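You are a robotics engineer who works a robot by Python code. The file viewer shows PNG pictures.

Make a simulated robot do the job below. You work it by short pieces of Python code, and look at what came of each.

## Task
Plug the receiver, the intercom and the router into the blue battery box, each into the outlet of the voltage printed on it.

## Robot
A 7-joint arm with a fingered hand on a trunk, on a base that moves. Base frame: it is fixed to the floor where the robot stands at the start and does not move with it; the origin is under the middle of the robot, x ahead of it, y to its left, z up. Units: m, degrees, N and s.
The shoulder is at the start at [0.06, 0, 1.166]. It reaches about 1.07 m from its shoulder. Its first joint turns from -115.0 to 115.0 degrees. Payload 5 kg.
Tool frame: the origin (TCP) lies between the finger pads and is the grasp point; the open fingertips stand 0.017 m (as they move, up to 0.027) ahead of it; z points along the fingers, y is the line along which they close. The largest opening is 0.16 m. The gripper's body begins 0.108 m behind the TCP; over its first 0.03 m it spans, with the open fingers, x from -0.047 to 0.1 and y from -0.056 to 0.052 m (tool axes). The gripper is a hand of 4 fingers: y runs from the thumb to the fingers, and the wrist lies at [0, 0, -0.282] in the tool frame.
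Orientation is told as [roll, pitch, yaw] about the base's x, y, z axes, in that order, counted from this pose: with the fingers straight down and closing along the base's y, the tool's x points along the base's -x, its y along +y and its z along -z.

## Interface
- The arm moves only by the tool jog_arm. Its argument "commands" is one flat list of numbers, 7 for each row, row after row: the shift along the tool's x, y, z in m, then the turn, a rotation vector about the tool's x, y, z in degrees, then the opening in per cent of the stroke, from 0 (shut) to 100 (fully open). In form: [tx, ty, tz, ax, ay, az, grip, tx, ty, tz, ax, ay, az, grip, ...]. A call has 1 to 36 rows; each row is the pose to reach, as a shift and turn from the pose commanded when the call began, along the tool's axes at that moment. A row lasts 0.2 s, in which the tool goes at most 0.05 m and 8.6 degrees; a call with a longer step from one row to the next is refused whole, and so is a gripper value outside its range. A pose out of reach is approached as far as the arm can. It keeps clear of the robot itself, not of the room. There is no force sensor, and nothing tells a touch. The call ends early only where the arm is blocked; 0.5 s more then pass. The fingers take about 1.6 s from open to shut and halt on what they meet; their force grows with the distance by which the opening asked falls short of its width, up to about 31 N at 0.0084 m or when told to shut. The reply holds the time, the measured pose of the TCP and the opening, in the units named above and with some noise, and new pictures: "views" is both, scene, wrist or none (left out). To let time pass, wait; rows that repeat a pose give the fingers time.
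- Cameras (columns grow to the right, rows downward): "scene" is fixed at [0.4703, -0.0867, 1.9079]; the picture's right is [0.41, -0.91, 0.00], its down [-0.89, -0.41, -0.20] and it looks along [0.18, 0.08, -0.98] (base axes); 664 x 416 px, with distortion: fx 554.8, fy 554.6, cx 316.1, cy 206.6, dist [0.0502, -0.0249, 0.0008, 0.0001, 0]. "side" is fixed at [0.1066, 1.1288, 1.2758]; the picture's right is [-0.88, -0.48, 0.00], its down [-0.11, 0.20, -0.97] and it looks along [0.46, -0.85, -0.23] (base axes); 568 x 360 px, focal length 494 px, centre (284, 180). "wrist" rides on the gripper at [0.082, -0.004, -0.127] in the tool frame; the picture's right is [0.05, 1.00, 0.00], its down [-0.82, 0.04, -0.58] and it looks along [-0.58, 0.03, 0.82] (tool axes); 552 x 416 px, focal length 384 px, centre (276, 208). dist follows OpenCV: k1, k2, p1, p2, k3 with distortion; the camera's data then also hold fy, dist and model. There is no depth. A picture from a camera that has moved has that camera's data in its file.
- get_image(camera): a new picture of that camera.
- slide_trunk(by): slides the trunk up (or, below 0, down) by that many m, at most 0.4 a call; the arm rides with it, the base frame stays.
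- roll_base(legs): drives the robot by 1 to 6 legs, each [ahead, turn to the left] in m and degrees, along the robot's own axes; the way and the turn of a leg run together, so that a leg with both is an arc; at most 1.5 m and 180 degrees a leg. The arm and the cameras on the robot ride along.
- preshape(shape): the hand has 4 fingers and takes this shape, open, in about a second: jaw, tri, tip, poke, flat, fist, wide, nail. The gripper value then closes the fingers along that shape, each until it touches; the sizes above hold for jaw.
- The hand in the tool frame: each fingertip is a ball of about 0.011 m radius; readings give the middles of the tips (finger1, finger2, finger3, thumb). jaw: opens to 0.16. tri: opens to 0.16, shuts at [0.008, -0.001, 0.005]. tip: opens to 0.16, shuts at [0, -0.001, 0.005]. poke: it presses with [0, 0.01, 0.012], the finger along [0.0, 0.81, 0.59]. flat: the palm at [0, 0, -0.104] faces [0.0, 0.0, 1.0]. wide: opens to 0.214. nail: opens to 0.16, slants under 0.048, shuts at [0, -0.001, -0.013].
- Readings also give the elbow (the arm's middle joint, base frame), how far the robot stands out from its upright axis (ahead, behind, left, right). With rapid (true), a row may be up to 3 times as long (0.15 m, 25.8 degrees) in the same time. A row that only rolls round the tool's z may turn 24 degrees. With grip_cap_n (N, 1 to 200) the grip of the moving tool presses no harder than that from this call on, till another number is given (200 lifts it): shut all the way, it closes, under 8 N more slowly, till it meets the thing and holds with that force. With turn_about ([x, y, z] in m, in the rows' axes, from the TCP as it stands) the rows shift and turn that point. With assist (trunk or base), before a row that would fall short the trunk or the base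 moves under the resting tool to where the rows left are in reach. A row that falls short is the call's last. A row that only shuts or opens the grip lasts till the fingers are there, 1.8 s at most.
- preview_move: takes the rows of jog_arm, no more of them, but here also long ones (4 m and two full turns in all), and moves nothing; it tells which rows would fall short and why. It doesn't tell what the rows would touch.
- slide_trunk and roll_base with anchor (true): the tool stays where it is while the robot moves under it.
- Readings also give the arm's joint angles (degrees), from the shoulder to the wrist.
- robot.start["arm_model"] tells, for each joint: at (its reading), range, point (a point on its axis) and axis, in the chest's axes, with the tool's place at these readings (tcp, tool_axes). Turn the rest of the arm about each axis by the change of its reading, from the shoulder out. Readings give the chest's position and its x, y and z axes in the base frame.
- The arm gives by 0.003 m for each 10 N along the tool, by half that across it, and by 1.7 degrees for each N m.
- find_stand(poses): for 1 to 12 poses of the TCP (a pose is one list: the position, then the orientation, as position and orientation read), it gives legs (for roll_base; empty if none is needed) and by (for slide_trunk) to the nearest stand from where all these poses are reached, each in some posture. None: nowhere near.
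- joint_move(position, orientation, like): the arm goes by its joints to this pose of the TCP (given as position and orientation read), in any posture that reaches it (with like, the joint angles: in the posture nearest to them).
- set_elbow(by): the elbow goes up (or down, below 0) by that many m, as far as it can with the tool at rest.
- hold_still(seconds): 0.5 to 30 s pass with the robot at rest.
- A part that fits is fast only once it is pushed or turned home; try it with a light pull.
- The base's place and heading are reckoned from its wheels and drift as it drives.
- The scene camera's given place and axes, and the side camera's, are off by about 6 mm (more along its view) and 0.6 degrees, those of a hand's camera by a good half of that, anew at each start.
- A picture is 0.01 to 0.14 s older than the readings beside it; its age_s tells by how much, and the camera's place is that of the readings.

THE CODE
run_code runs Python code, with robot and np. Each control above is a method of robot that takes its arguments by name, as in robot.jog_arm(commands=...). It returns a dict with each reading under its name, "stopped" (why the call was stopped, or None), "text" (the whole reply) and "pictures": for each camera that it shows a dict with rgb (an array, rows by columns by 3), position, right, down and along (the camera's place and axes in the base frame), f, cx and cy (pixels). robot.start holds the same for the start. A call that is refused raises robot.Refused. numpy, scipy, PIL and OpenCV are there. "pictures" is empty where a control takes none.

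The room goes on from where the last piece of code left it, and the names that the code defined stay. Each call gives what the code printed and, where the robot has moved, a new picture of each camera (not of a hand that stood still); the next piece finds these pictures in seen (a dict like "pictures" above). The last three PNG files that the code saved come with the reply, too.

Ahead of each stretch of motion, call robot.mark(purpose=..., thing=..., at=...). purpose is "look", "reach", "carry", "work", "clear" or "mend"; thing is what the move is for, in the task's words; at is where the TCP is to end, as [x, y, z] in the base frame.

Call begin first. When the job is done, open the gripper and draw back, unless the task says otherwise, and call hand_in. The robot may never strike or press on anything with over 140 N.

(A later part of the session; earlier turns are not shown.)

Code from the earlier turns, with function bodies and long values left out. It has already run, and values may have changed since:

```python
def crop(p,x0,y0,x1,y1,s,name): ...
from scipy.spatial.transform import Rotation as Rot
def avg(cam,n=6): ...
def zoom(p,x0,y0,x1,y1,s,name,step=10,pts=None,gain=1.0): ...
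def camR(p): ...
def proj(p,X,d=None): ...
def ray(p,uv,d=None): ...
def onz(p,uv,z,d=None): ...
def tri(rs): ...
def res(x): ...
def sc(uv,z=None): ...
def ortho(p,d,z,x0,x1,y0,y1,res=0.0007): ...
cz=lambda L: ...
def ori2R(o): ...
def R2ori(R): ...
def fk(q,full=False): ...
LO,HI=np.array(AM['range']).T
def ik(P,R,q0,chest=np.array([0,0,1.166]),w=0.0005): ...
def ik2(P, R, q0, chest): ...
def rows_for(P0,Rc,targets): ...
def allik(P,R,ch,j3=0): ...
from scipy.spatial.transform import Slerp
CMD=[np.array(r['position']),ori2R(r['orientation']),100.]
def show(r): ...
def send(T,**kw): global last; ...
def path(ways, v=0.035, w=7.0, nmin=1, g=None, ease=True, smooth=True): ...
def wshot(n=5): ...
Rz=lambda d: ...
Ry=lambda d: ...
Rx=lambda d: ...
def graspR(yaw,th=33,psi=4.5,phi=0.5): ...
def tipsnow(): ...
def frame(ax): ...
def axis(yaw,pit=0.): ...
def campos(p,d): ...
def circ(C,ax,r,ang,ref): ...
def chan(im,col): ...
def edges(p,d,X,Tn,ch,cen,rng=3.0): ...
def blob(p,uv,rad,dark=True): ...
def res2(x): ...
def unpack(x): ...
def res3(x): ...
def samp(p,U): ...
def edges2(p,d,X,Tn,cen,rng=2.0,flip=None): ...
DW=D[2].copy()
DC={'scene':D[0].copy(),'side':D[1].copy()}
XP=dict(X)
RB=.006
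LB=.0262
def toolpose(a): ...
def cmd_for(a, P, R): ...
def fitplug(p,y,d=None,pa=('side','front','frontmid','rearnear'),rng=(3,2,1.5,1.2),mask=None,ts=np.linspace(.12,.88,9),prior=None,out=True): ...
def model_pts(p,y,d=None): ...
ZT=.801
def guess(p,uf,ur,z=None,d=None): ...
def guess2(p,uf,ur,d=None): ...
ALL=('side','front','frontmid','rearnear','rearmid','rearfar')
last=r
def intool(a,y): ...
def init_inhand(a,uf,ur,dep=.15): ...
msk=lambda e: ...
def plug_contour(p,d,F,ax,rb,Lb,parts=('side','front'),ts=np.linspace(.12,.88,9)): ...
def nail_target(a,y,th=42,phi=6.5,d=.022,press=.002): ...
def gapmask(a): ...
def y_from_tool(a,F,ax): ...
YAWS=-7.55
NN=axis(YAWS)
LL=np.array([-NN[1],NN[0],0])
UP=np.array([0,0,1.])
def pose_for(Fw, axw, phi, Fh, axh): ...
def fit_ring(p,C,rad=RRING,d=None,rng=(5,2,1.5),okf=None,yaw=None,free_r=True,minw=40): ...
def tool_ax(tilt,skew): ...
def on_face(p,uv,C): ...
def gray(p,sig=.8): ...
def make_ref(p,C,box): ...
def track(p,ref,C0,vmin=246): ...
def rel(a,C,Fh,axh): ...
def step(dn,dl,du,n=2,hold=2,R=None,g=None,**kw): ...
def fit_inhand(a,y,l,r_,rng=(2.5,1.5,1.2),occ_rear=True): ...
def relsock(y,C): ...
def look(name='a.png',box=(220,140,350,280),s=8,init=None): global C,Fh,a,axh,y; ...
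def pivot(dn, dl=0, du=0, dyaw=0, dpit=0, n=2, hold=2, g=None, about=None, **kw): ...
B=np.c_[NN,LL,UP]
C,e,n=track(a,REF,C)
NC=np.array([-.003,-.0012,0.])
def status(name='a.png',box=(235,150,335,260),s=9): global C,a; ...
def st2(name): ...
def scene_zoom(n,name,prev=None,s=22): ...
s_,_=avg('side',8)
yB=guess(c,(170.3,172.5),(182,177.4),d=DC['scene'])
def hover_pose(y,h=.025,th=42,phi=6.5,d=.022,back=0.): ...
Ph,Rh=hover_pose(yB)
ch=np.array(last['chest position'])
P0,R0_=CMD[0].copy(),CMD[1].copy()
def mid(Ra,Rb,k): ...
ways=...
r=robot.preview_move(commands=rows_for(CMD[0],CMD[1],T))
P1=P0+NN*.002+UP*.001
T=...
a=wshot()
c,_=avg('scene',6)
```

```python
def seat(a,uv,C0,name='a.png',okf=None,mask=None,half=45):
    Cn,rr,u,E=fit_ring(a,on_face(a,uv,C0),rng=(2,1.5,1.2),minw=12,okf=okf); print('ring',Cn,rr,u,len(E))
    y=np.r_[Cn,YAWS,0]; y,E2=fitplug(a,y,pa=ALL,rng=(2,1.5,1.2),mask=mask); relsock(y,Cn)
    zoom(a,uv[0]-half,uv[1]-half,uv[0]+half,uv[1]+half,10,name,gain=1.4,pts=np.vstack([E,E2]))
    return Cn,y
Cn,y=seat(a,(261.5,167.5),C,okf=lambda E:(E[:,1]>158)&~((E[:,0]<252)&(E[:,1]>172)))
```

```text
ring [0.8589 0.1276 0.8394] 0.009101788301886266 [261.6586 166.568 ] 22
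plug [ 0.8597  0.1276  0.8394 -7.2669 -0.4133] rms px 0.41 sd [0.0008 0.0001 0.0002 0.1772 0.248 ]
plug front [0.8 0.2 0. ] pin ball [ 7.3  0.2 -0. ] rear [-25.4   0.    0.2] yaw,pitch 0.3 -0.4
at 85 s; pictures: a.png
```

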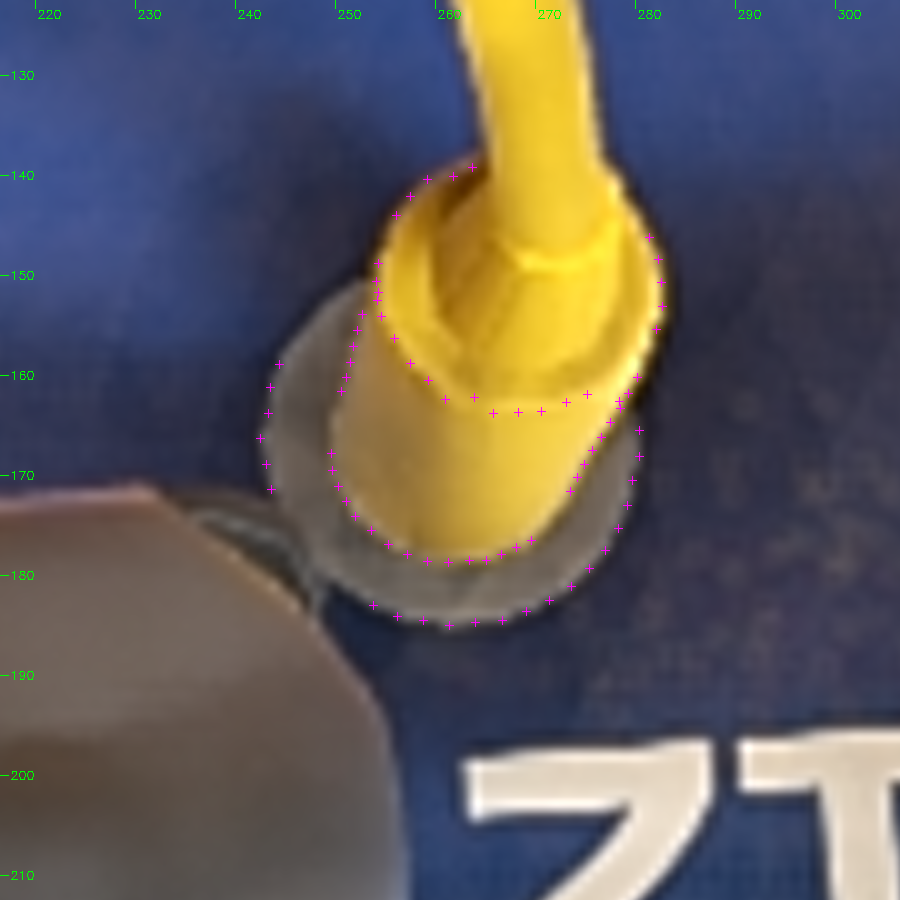

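```python
P0,R0_=CMD[0].copy(),CMD[1].copy()
ways=[(P0-NN*.05+UP*.035+LL*.03,mid(R0_,Rh,.15)),(Ph+np.array([.03,-.03,.045]),mid(R0_,Rh,.8)),(Ph,Rh)]
T=path(ways,v=.03,w=7,g=13); T+= [T[-1]]
robot.mark(purpose='reach',thing="yellow lead's free plug (for the receiver)",at=[float(v) for v in Ph-UP*.027])
send(T)
a=wshot(); zoom(a,200,100,380,280,5,'a.png',gain=1.3,pts=model_pts(a,yB));
```

```text
t 88.6 pos [0.6266, 0.2915, 0.8315] ori [9.1, -41.8, 85.1] w 0.0208 stopped None
 tips [[0.0302, 0.1248, -0.0149], [-0.0001, 0.0209, -0.0106], [-0.0303, 0.1255, -0.0145], [0.0003, -0.0227, -0.014]]
 q [33.0, 89.6, 72.4, 87.7, -63.1, 54.6, -160.2] elbow [0.4035, -0.1766, 1.1542] chest [0.0003, 0.0, 1.1657]
at 89 s; pictures: scene, wrist, side, a.png
```

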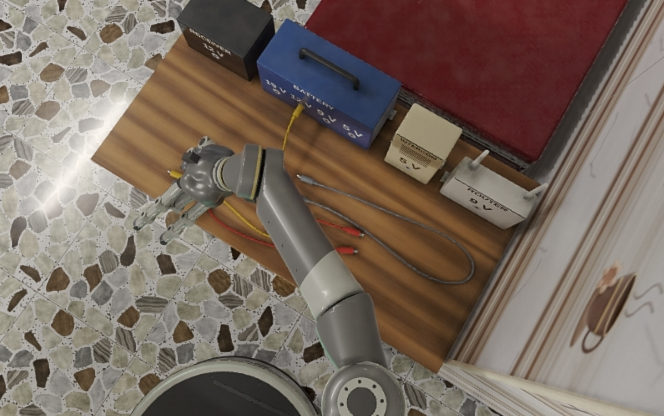

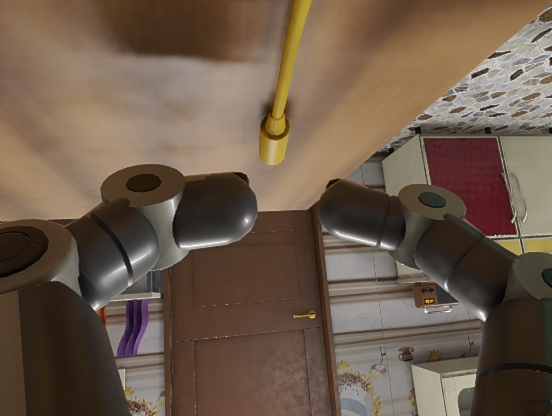

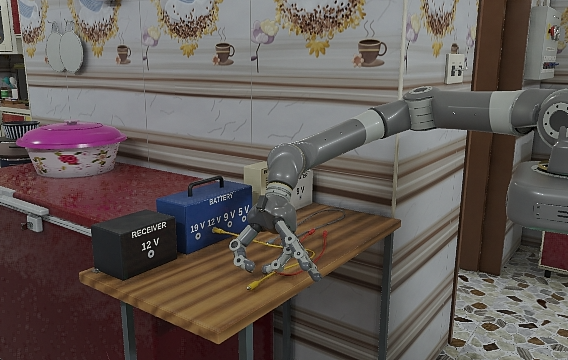

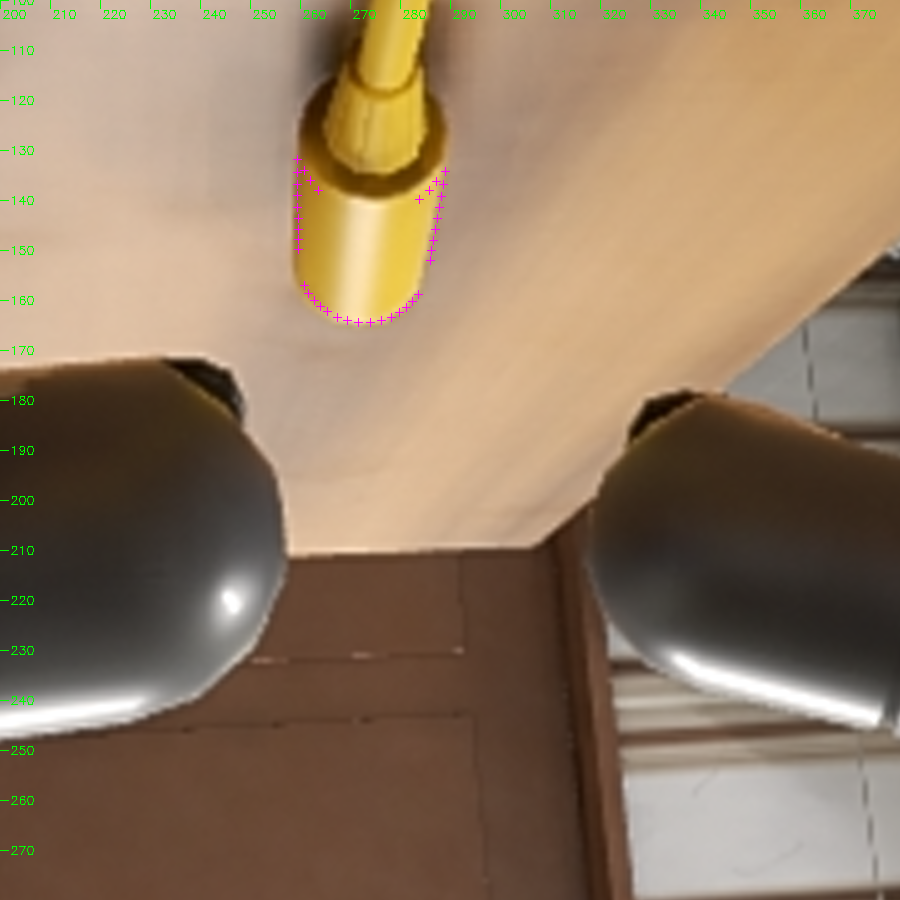

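```python
y,E=fitplug(a,yB,pa=ALL,prior=lambda y:[(min(y[2],y[2]-LB*np.sin(np.radians(y[4])))-ZT-RB)/.0007])
zoom(a,240,100,310,175,12,'a.png',gain=1.3,pts=E)
Pt,Rt=nail_target(a,y); print(Pt,R2ori(Rt),Pt-CMD[0]); print(toolpose(a)[0],last['position'],CMD[0])
```

```text
plug [ 0.6278  0.3174  0.8064 89.7133  3.1877] rms px 0.39 sd [0.0001 0.0007 0.0002 0.19   0.2151]
[0.627  0.2938 0.8024] [  8.4056 -41.6344  83.9192] [ 0.0006  0.003  -0.0279]
[0.6257 0.2902 0.8313] [0.6266, 0.2915, 0.8315] [0.6265 0.2908 0.8303]
at 89 s; pictures: a.png
```

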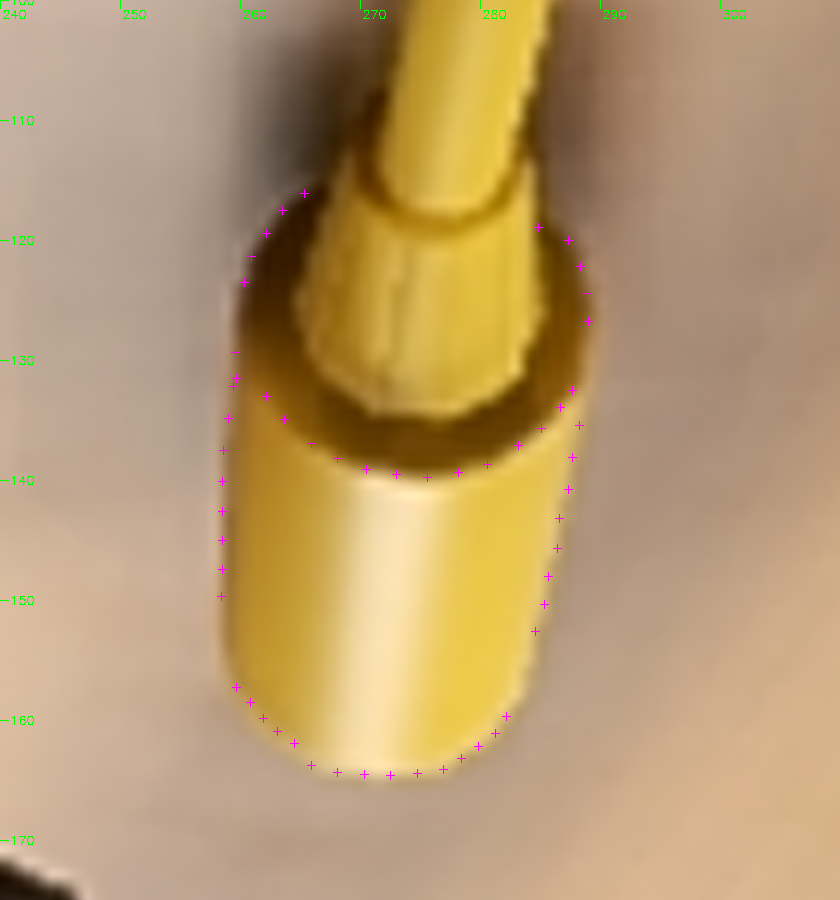

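```python
y[1]=0.3168
Pt,Rt=nail_target(a,y)
P0=CMD[0].copy()
T=[(P0+(Pt-P0)*k,Rt,13) for k in(.35,.7,.92,1,1)]
send(T)
a=wshot(); y2,E=fitplug(a,y,pa=ALL,mask=lambda e:258<e[0]<317 or e[1]<172)
zoom(a,220,140,350,270,7,'a.png',gain=1.3,pts=E); intool(a,y2); print(toolpose(a)[0]-CMD[0])
```

```text
t 89.6 pos [0.6294, 0.2921, 0.8041] ori [8.1, -41.7, 84.1] w 0.0216 stopped None
 tips [[0.0302, 0.1248, -0.0149], [-0.0001, 0.0209, -0.0106], [-0.0303, 0.1255, -0.0145], [0.0003, -0.0232, -0.0149]]
 q [32.6, 91.3, 70.6, 87.6, -63.9, 50.6, -158.2] elbow [0.4053, -0.1776, 1.1452] chest [0.0003, 0.0001, 1.1677]
plug [ 0.6284  0.3172  0.8081 90.1305  7.7039] rms px 0.58 sd [0.0001 0.001  0.0002 0.2505 0.2312]
front in tool [-0.0185 -0.0004  0.0135] tilt 34.4 skew -1.3
[0.0006 0.0012 0.0034]
at 90 s; pictures: scene, wrist, side, a.png
```

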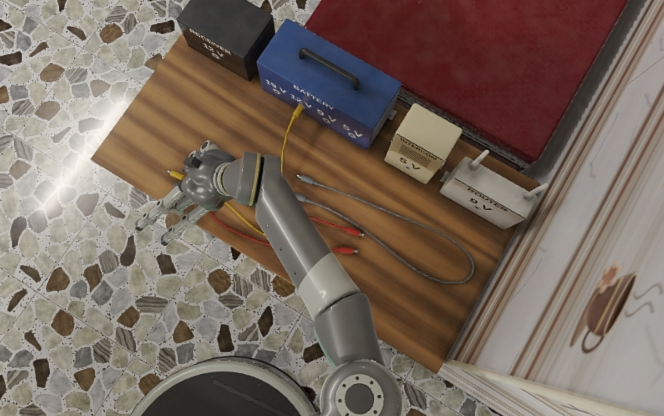

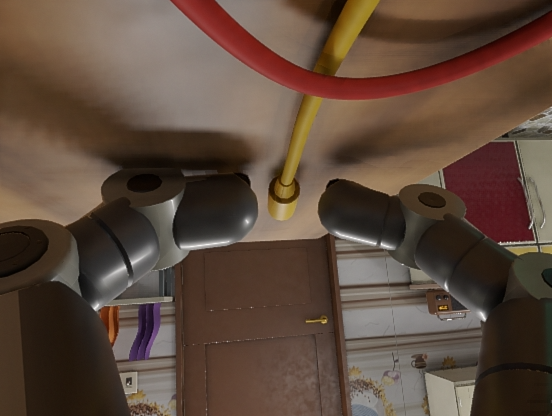

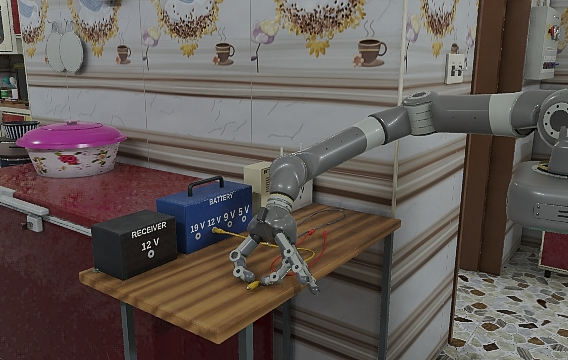

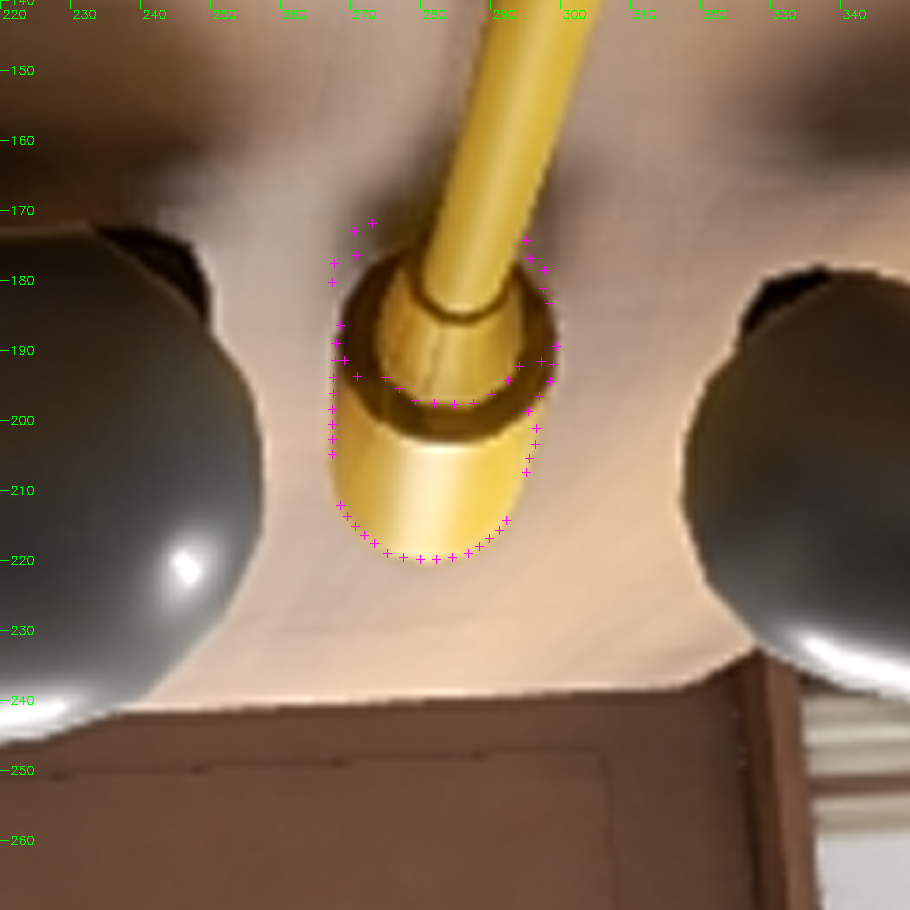

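```python
y2=init_inhand(a,(280.5,206.8),(284,188.5),dep=.149); y2,E=fitplug(a,y2,pa=ALL,rng=(1.5,1.2)); intool(a,y2)
P1=CMD[0]+UP*.0015; R1=CMD[1]
send([(P1,R1,13),(P1,R1,0)],grip_cap_n=5)
robot.mark(purpose='carry',thing="yellow lead's free plug to the receiver's 12 V socket",at=[float(v) for v in XP['rcv']-NN*.024])
send([(P1+UP*h,R1,0) for h in(.004,.011,.019,.025,.025)])
a=wshot(); zoom(a,220,140,350,270,7,'a.png',gain=1.3);
```

```text
plug [ 0.6284  0.3189  0.8077 89.6912  3.017 ] rms px 0.31 sd [0.0001 0.0006 0.0001 0.1465 0.1668]
front in tool [-0.0195 -0.0005  0.0149] tilt 39.0 skew -0.4
t 91.5 pos [0.6278, 0.2916, 0.8057] ori [8.2, -41.7, 84.0] w 0.0026 stopped None
 tips [[0.0299, 0.1117, -0.0057], [0.0, 0.0111, -0.0108], [-0.0305, 0.1119, -0.0053], [-0.0001, -0.018, -0.0134]]
 q [32.7, 91.2, 70.5, 87.7, -63.9, 50.6, -158.1] elbow [0.4067, -0.1768, 1.1457] chest [0.0004, 0.0001, 1.1675]
t 92.8 pos [0.6288, 0.2924, 0.8306] ori [8.4, -41.6, 84.0] w 0.0016 stopped None
 tips [[0.0294, 0.1105, -0.0022], [-0.0006, 0.0098, -0.0104], [-0.0301, 0.1101, -0.0039], [-0.0001, -0.0172, -0.0129]]
 q [33.4, 89.1, 72.5, 89.1, -64.1, 52.4, -156.7] elbow [0.4062, -0.1822, 1.156] chest [-0.0001, 0.0007, 1.1621]
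at 93 s; pictures: scene, wrist, side, a.png
```

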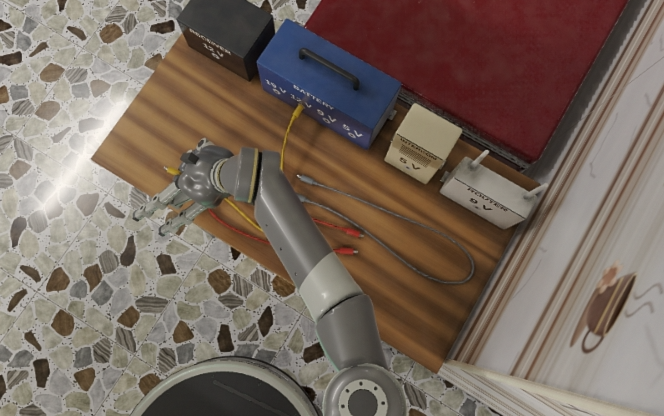

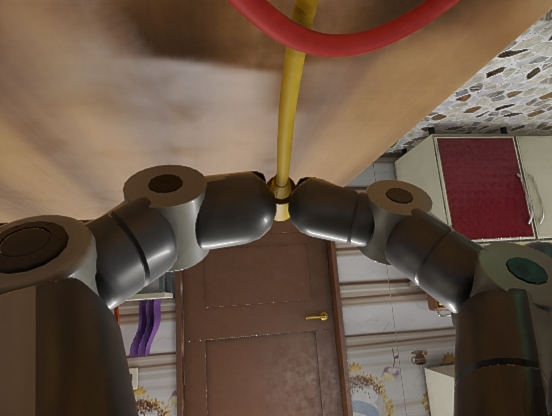

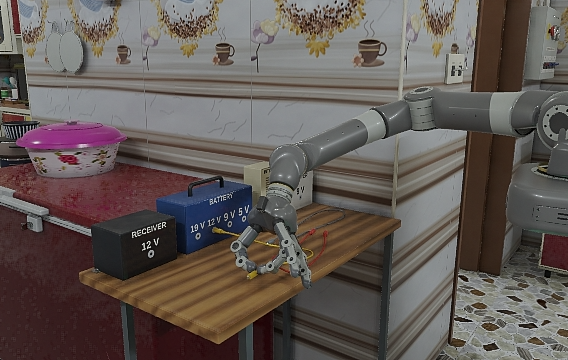

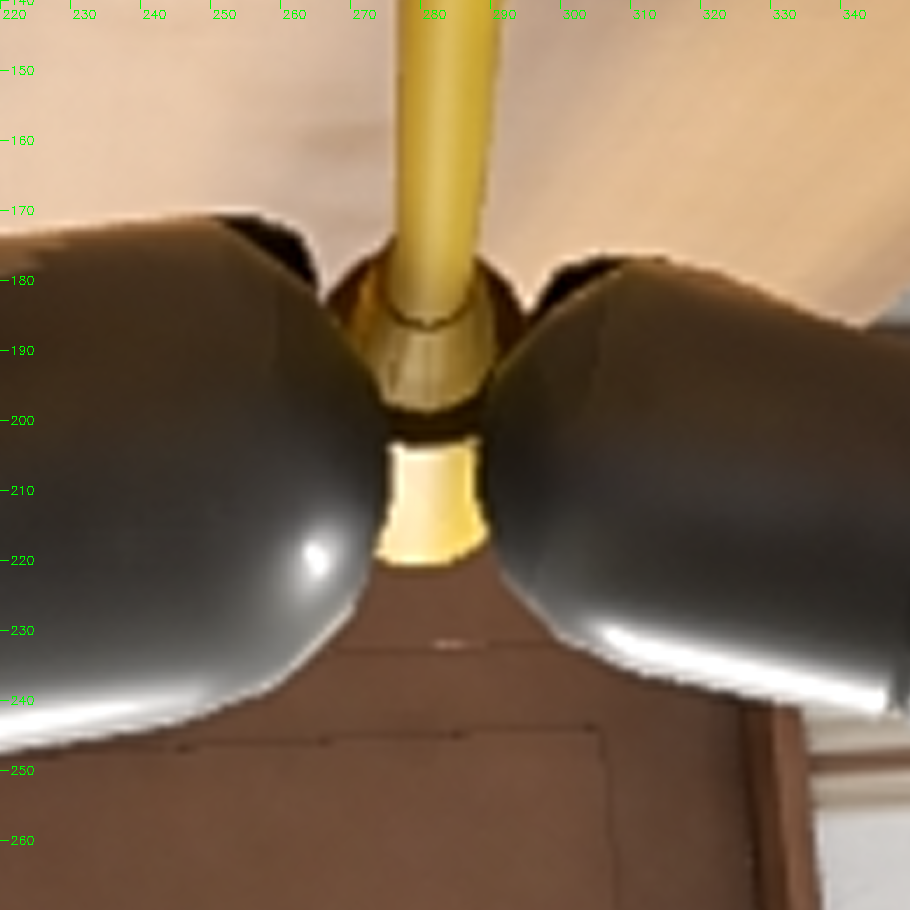

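```python
l,r_=gapmask(a); print(l,r_)
y,E=fit_inhand(a,y_from_tool(a,np.array([-.019,-.001,.015]),tool_ax(39.5,-.5)),l,r_); Fh,axh=intool(a,y)
zoom(a,250,160,315,235,12,'a.png',gain=1.4,pts=E)
C=np.array([0.8860,0.3350,0.8402])
Pg,Rg=pose_for(C-NN*.024-UP*.006,NN,6.5,Fh,axh); print(Pg,R2ori(Rg))
P0,R0_=CMD[0].copy(),CMD[1].copy()
ways=[(np.array([.68,.305,.855]),mid(R0_,Rg,.35)),(Pg-NN*.05+UP*.015,mid(R0_,Rg,.92)),(Pg,Rg)]
T=path(ways,v=.025,w=6); T+=[T[-1]]*2; print(len(T))
r=robot.preview_move(commands=rows_for(CMD[0],CMD[1],T)); print(r['text'])
for P,R,g in T[::2]: print(P.round(3),(P+R@np.array([.03,.11,-.003])).round(3),(P+R@np.array([-.03,.11,-.003])).round(3))
```

```text
276 288
inhand rms 0.11 25 sd [0.0002 0.0008 0.0002 0.3763 0.2112]
front in tool [-0.021  -0.0009  0.0164] tilt 38.7 skew -2.1
[0.8362 0.3435 0.8341] [  8.2702 -38.1437 -14.8106]
21
every row is in reach
fingertips at the last pose, as now bent (base frame): [[0.831, 0.457, 0.831], [0.832, 0.353, 0.845], [0.876, 0.445, 0.869], [0.826, 0.327, 0.843]]
[0.631 0.294 0.832] [0.519 0.276 0.827] [0.526 0.32  0.866]
[0.648 0.297 0.844] [0.534 0.302 0.839] [0.55  0.344 0.879]
[0.666 0.301 0.853] [0.555 0.329 0.849] [0.579 0.367 0.888]
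[0.685 0.306 0.855] [0.582 0.355 0.851] [0.613 0.388 0.89 ]
[0.703 0.316 0.855] [0.612 0.384 0.851] [0.65 0.41 0.89]
[0.722 0.328 0.854] [0.646 0.413 0.851] [0.688 0.432 0.889]
[0.742 0.34  0.853] [0.685 0.439 0.85 ] [0.731 0.448 0.887]
[0.767 0.348 0.851] [0.731 0.456 0.847] [0.778 0.457 0.885]
[0.8   0.349 0.846] [0.782 0.462 0.843] [0.829 0.454 0.88 ]
[0.836 0.344 0.834] [0.83  0.457 0.83 ] [0.875 0.445 0.867]
[0.836 0.344 0.834] [0.83  0.457 0.83 ] [0.875 0.445 0.867]
at 93 s; pictures: scene, wrist, side, a.png
```

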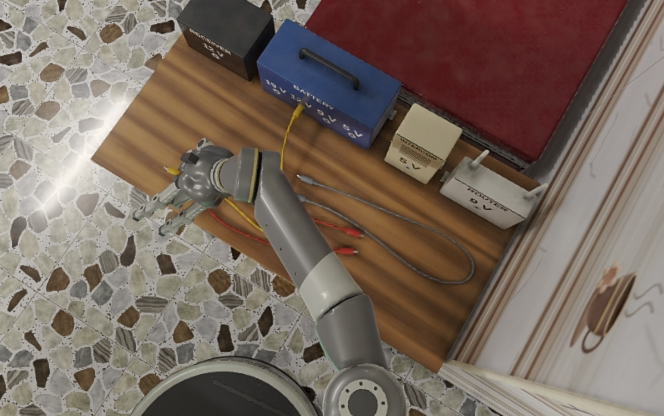

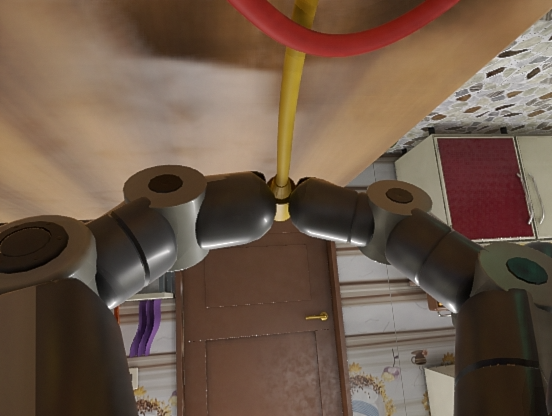

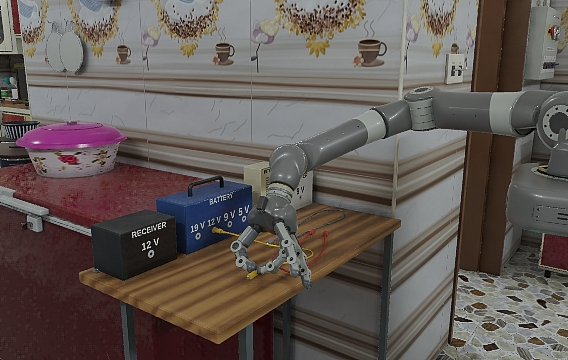

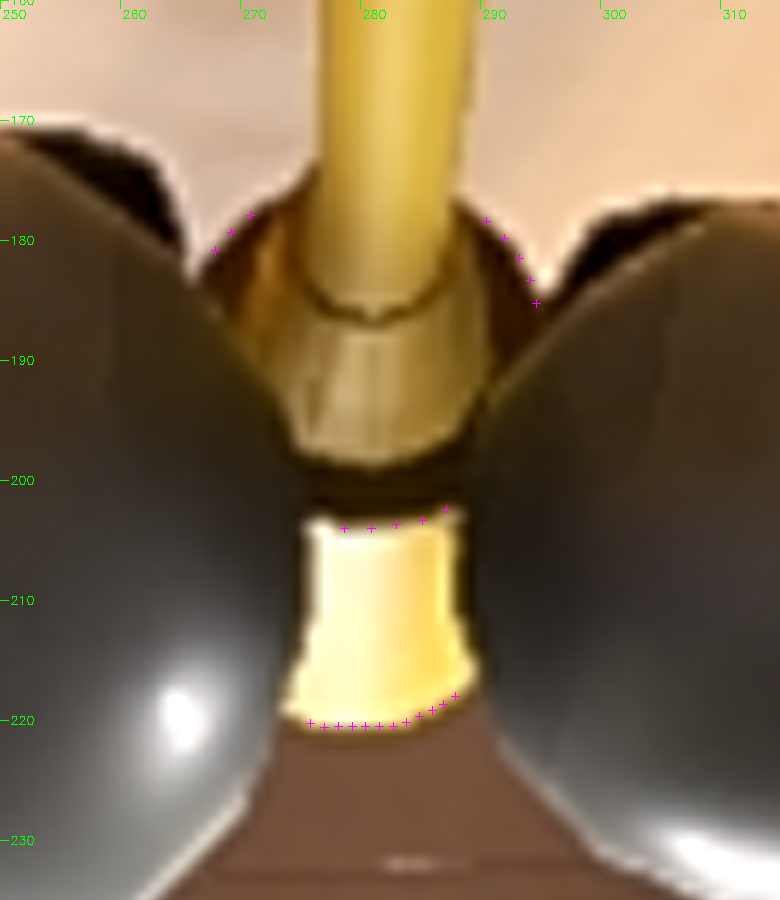

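```python
send(T)
a=wshot(); l,r_=gapmask(a); y,E=fit_inhand(a,y_from_tool(a,Fh,axh),l,r_); Fh,axh=intool(a,y)
zoom(a,220,160,340,280,8,'a.png',gain=1.4,pts=np.vstack([E,proj(a,np.array([C]),DW)]));
```

```text
t 97.3 pos [0.8358, 0.3431, 0.8337] ori [8.4, -38.1, -15.0] w 0.0012 stopped None
 tips [[0.0307, 0.1074, -0.002], [-0.0006, 0.0098, -0.0104], [-0.0298, 0.1064, -0.0017], [-0.0001, -0.0172, -0.0129]]
 q [-43.4, 69.5, -25.0, 64.5, -10.6, 20.0, -37.4] elbow [0.3429, 0.246, 1.2689] chest [0.0001, 0.0007, 1.1663]
inhand rms 0.23 30 sd [0.0007 0.0001 0.0002 0.3021 0.2402]
front in tool [-0.0206 -0.0014  0.0128] tilt 31.9 skew -0.8
at 97 s; pictures: scene, wrist, side, a.png
```

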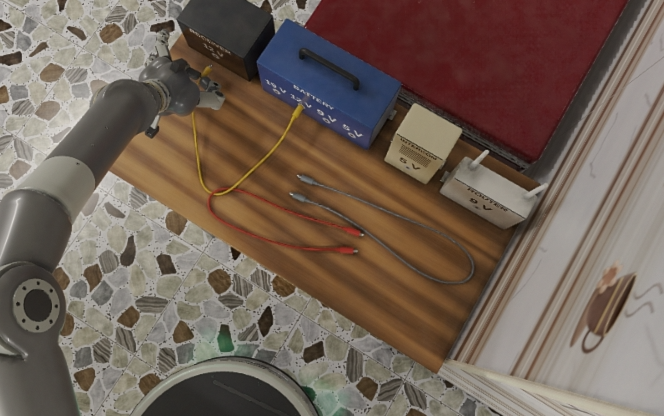

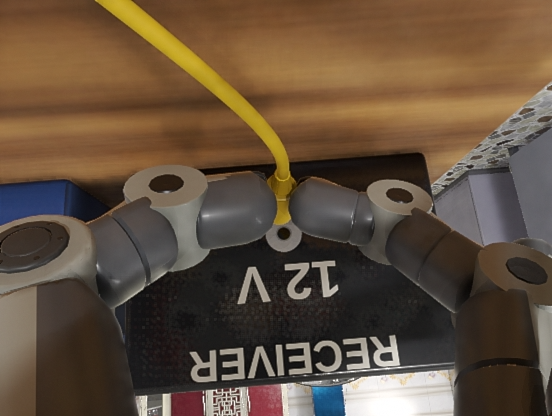

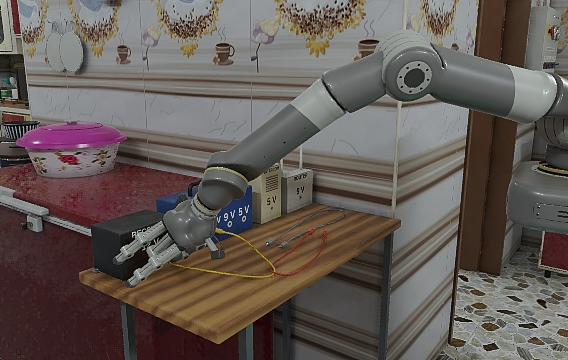

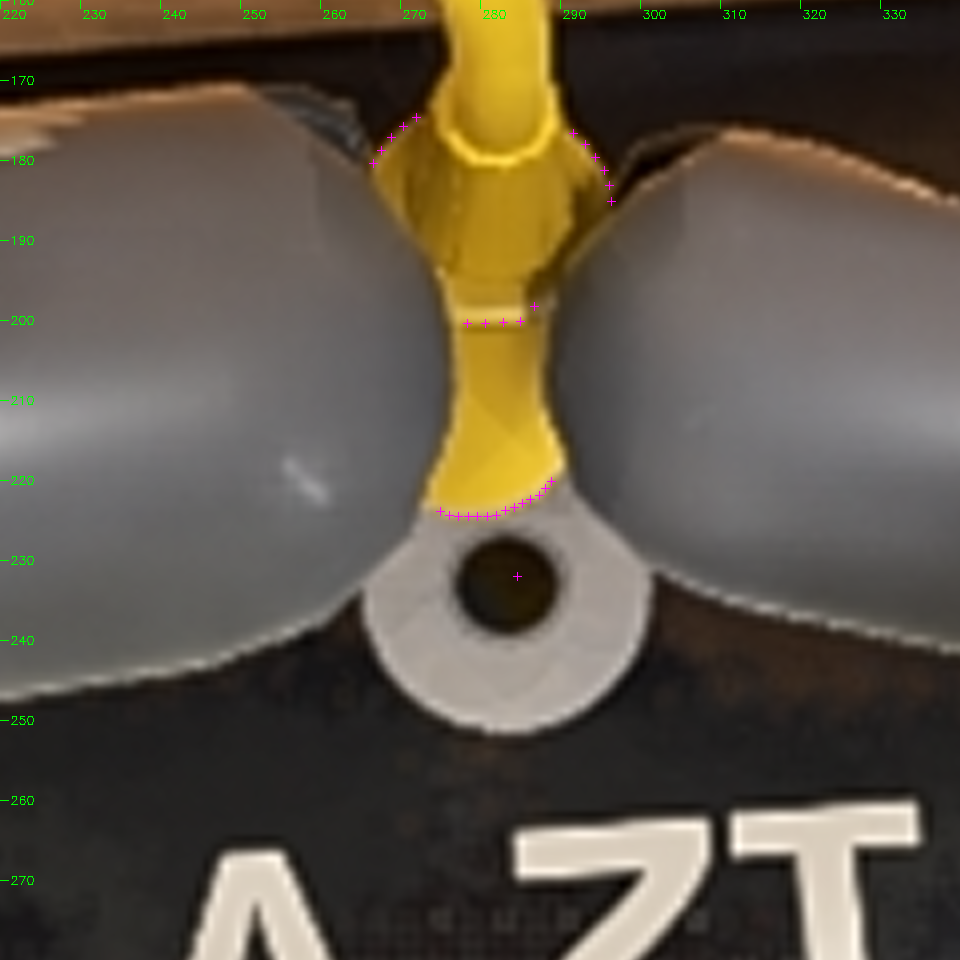

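```python
C1,rr,u,E1=fit_ring(a,on_face(a,(283.3,233),C),rad=.0031,rng=(1.5,1.2),minw=15); print(C1,rr,u,len(E1))
C2,rr2,u2,E2=fit_ring(a,C1,rng=(2,1.2),minw=15,okf=lambda E:E[:,1]>236); print(C2,rr2,u2,len(E2))
C=C1; REF=make_ref(a,C,(232,254,346,304)); relsock(y,C); rel(a,C,Fh,axh)
c,_=avg('scene',6); zoom(c,140,10,250,110,9,'b.png',gain=1.5)
s_,_=avg('side',6); zoom(s_,80,190,220,300,7,'c.png',gain=1.4);
```

```text
[0.8859 0.3343 0.8407] 0.0032021572852719295 [283.3192 233.1428] 45
[0.8859 0.3342 0.8409] 0.00916523452309014 [283.1589 233.5742] 21
plug front [-28.   -2.2  -3.7] pin ball [-21.5  -2.4  -2.9] rear [-54.   -1.2  -6.6] yaw,pitch -2.2 6.5
front [-28.   -2.2  -3.7] pin ball [-21.51  -2.42  -2.94] yaw,pitch [-2.2  6.5] finger3 [-26. 103.  26.]
at 97 s; pictures: b.png, c.png
```

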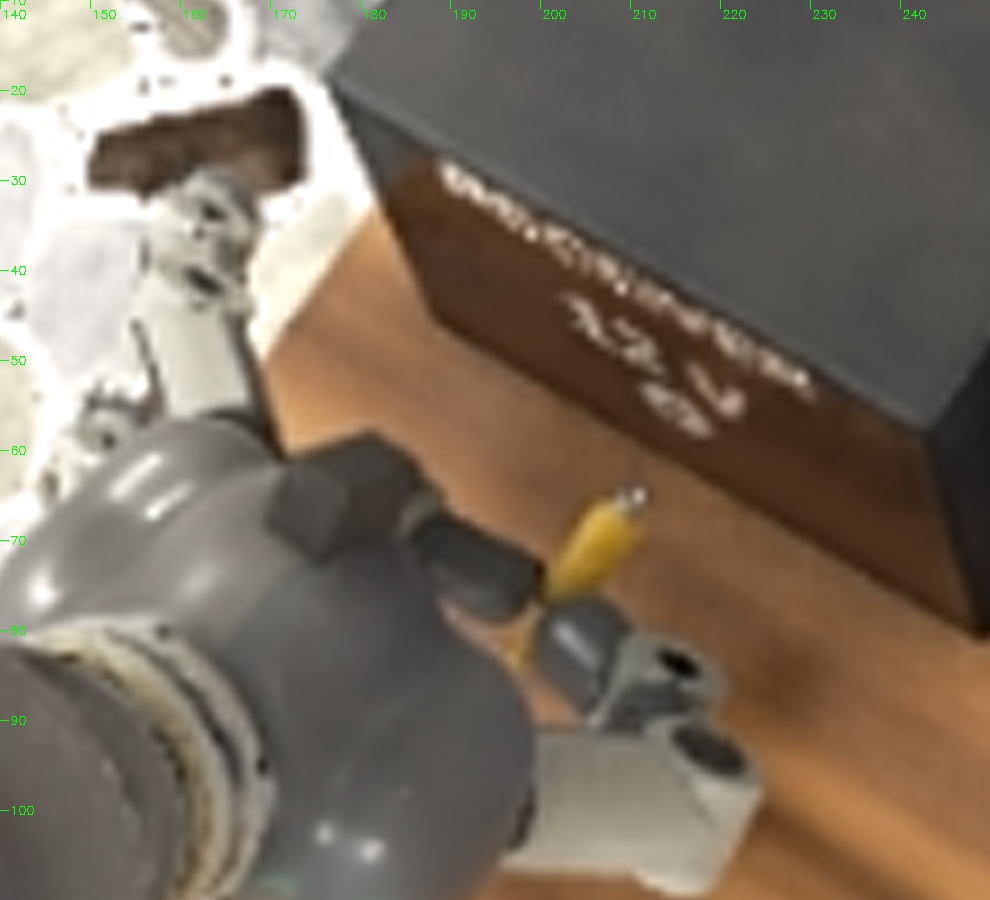

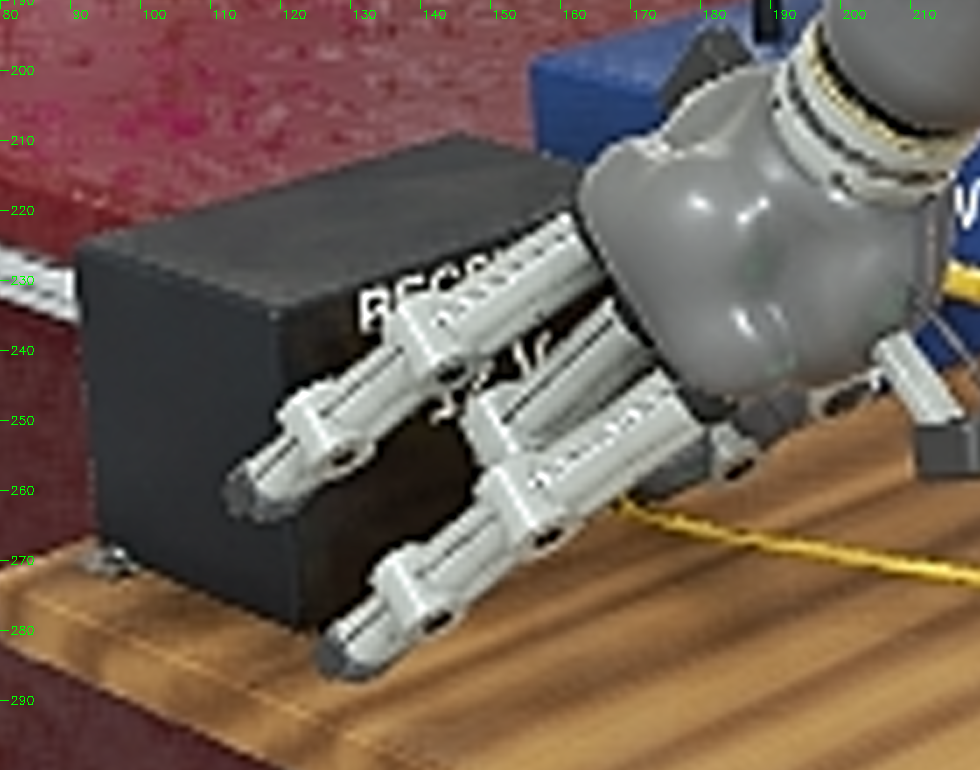

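```python
Pg,Rg=cmd_for(a,*pose_for(C-NN*.0125,axis(YAWS,.5),6.5,Fh,axh)); print(((Pg-CMD[0])@B*1e3).round(1),R2ori(Rg))
robot.mark(purpose='work',thing="yellow plug into the receiver's 12 V socket",at=[float(v) for v in Pg+NN*.0125])
T=path([(Pg,Rg)],v=.008,w=3); T+=[T[-1]]*2; send(T)
look()
```

```text
[15.2  1.2  6.2] [  7.5627 -32.2059 -12.1845]
t 98.7 pos [0.8519, 0.3424, 0.8393] ori [7.4, -32.3, -12.4] w 0.0013 stopped None
 tips [[0.0306, 0.1108, -0.0037], [-0.0006, 0.0098, -0.0104], [-0.0306, 0.1099, -0.0039], [-0.0001, -0.0172, -0.0129]]
 q [-35.2, 70.0, -15.7, 55.4, -12.5, 30.7, -50.5] elbow [0.3735, 0.2075, 1.2659] chest [0.0001, 0.0005, 1.1663]
track [0.8883 0.3352 0.8406] 7.8 5268
front [-12.3  -0.4   0.4] pin ball [-5.8  -0.39  0.47] yaw,pitch [-0.   0.5] finger3 [-11. 108.  32.]
inhand rms 0.13 30 sd [0.0006 0.0001 0.0002 0.3139 0.2356]
front in tool [-0.021  -0.0015  0.0128] tilt 31.1 skew -0.6
plug front [-12.   -0.5   0.6] pin ball [-5.5 -0.5  0.8] rear [-38.2  -0.4  -0. ] yaw,pitch -0.3 1.4
at 99 s; pictures: scene, wrist, side, a.png
```

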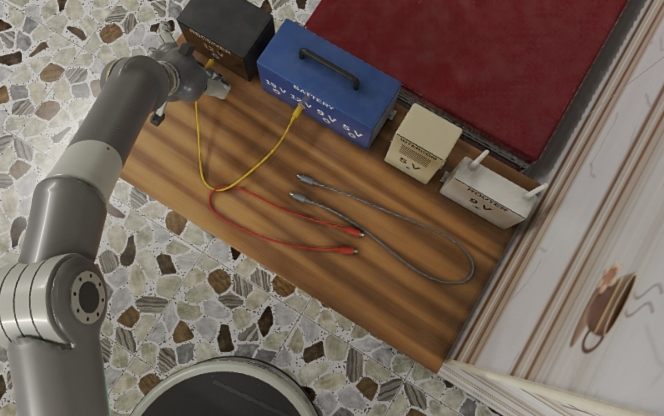

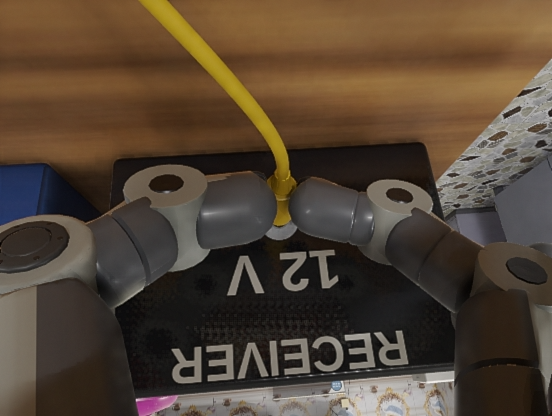

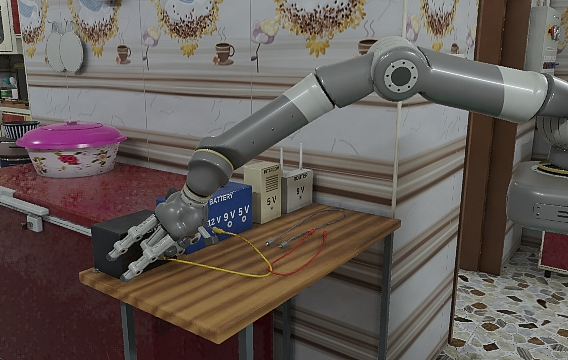

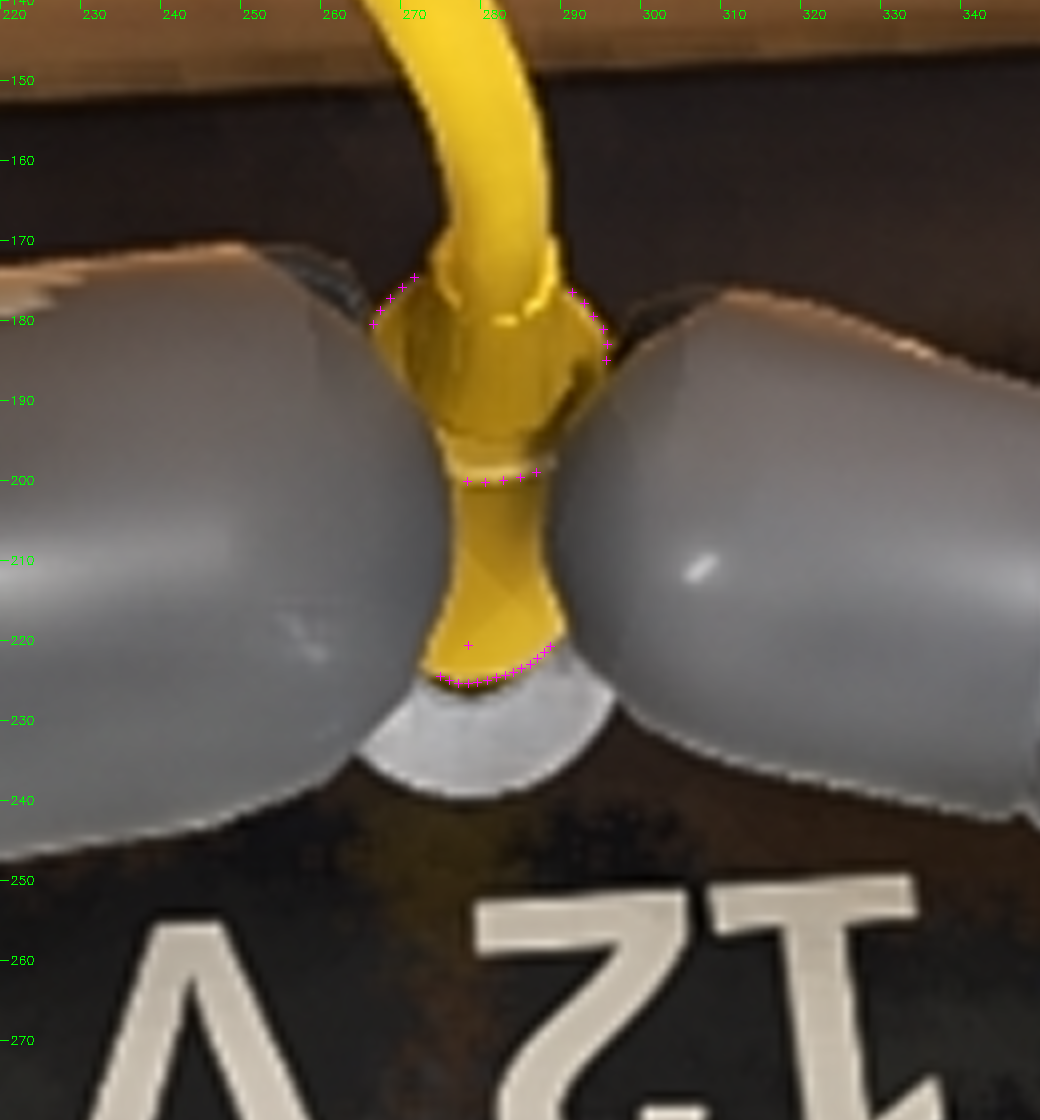

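```python
P0=CMD[0].copy(); R1=CMD[1]; d=(LL*.5-UP*.7)*1e-3
send([(P0+d+NN*k*1e-3,R1,0) for k in(1,3.5,6,6,6)])
look()
```

```text
t 99.8 pos [0.858, 0.3423, 0.8408] ori [7.5, -32.3, -12.5] w 0.0016 stopped None
 tips [[0.0306, 0.1108, -0.0037], [-0.0006, 0.0108, -0.0113], [-0.0306, 0.1099, -0.0039], [-0.0001, -0.0172, -0.0129]]
 q [-34.6, 71.1, -15.4, 53.2, -12.7, 31.9, -51.2] elbow [0.3771, 0.2064, 1.2553] chest [0.0, 0.0006, 1.1663]
track [0.8877 0.3342 0.8401] 8.8 4968
front [-5.9  0.7  0.2] pin ball [0.59 0.68 0.34] yaw,pitch [-0.2  1.5] finger3 [ -6. 109.  32.]
inhand rms 0.14 30 sd [0.0006 0.0002 0.0002 0.3802 0.2381]
front in tool [-0.0199 -0.0016  0.0131] tilt 31.0 skew -0.1
plug front [-6.7  0.7 -0.7] pin ball [-0.2  0.6 -0.5] rear [-32.9   1.1  -1.3] yaw,pitch -0.8 1.4
at 100 s; pictures: scene, wrist, side, a.png
```

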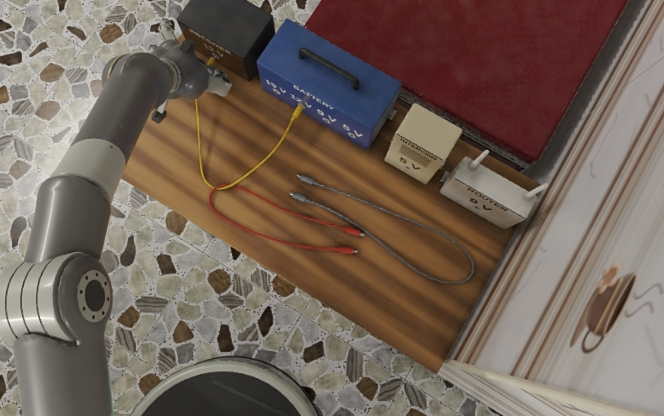

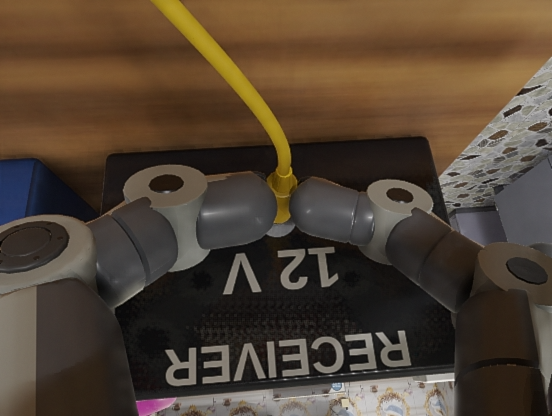

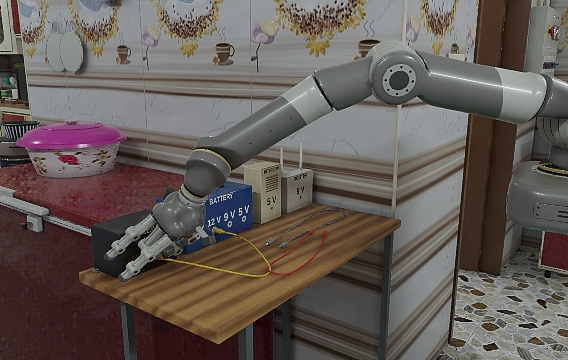

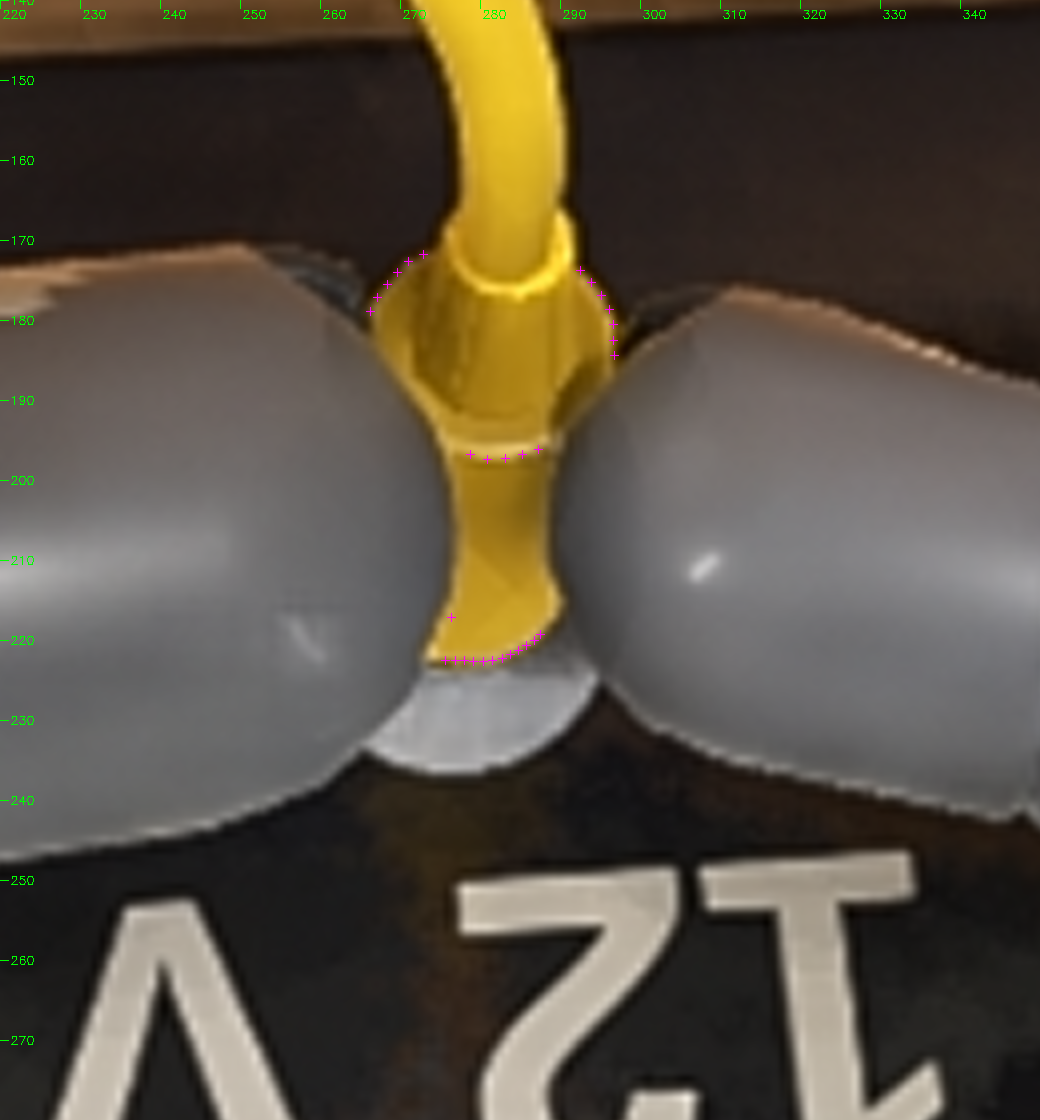

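```python
P0=CMD[0].copy(); R1=CMD[1]; d=(-LL*.7+UP*.5)*1e-3
send([(P0+d+NN*k*1e-3,R1,0) for k in(0,0.01,1.5,3,4.5,4.5,4.5)],grip_cap_n=25)
look(); Pa,Ra=toolpose(a); print('lag',((CMD[0]-Pa)@B*1e3).round(1))
```

```text
t 101.3 pos [0.8598, 0.3408, 0.8408] ori [7.5, -32.2, -12.5] w 0.0002 stopped None
 tips [[0.0299, 0.0953, 0.004], [-0.0006, 0.0108, -0.0113], [-0.0308, 0.0946, 0.0037], [0.0002, -0.0161, -0.0134]]
 q [-34.1, 71.4, -15.1, 52.3, -12.7, 32.6, -51.8] elbow [0.3768, 0.203, 1.2521] chest [-0.0004, 0.0007, 1.1663]
track [0.8867 0.3353 0.841 ] 9.5 4649
front [-4.2 -0.2 -0.1] pin ball [ 2.32 -0.27  0.09] yaw,pitch [-0.8  1.3] finger3 [ 1. 94. 24.]
inhand rms 0.19 31 sd [0.0006 0.0002 0.0002 0.407  0.261 ]
front in tool [-0.0195 -0.0011  0.0132] tilt 31.9 skew -0.5
plug front [-4.4  0.3 -0.4] pin ball [ 2.1  0.3 -0.3] rear [-30.6   0.5  -0.6] yaw,pitch -0.3 0.5
lag [ 2.5  0.8 -1.5]
at 101 s; pictures: scene, wrist, side, a.png
```

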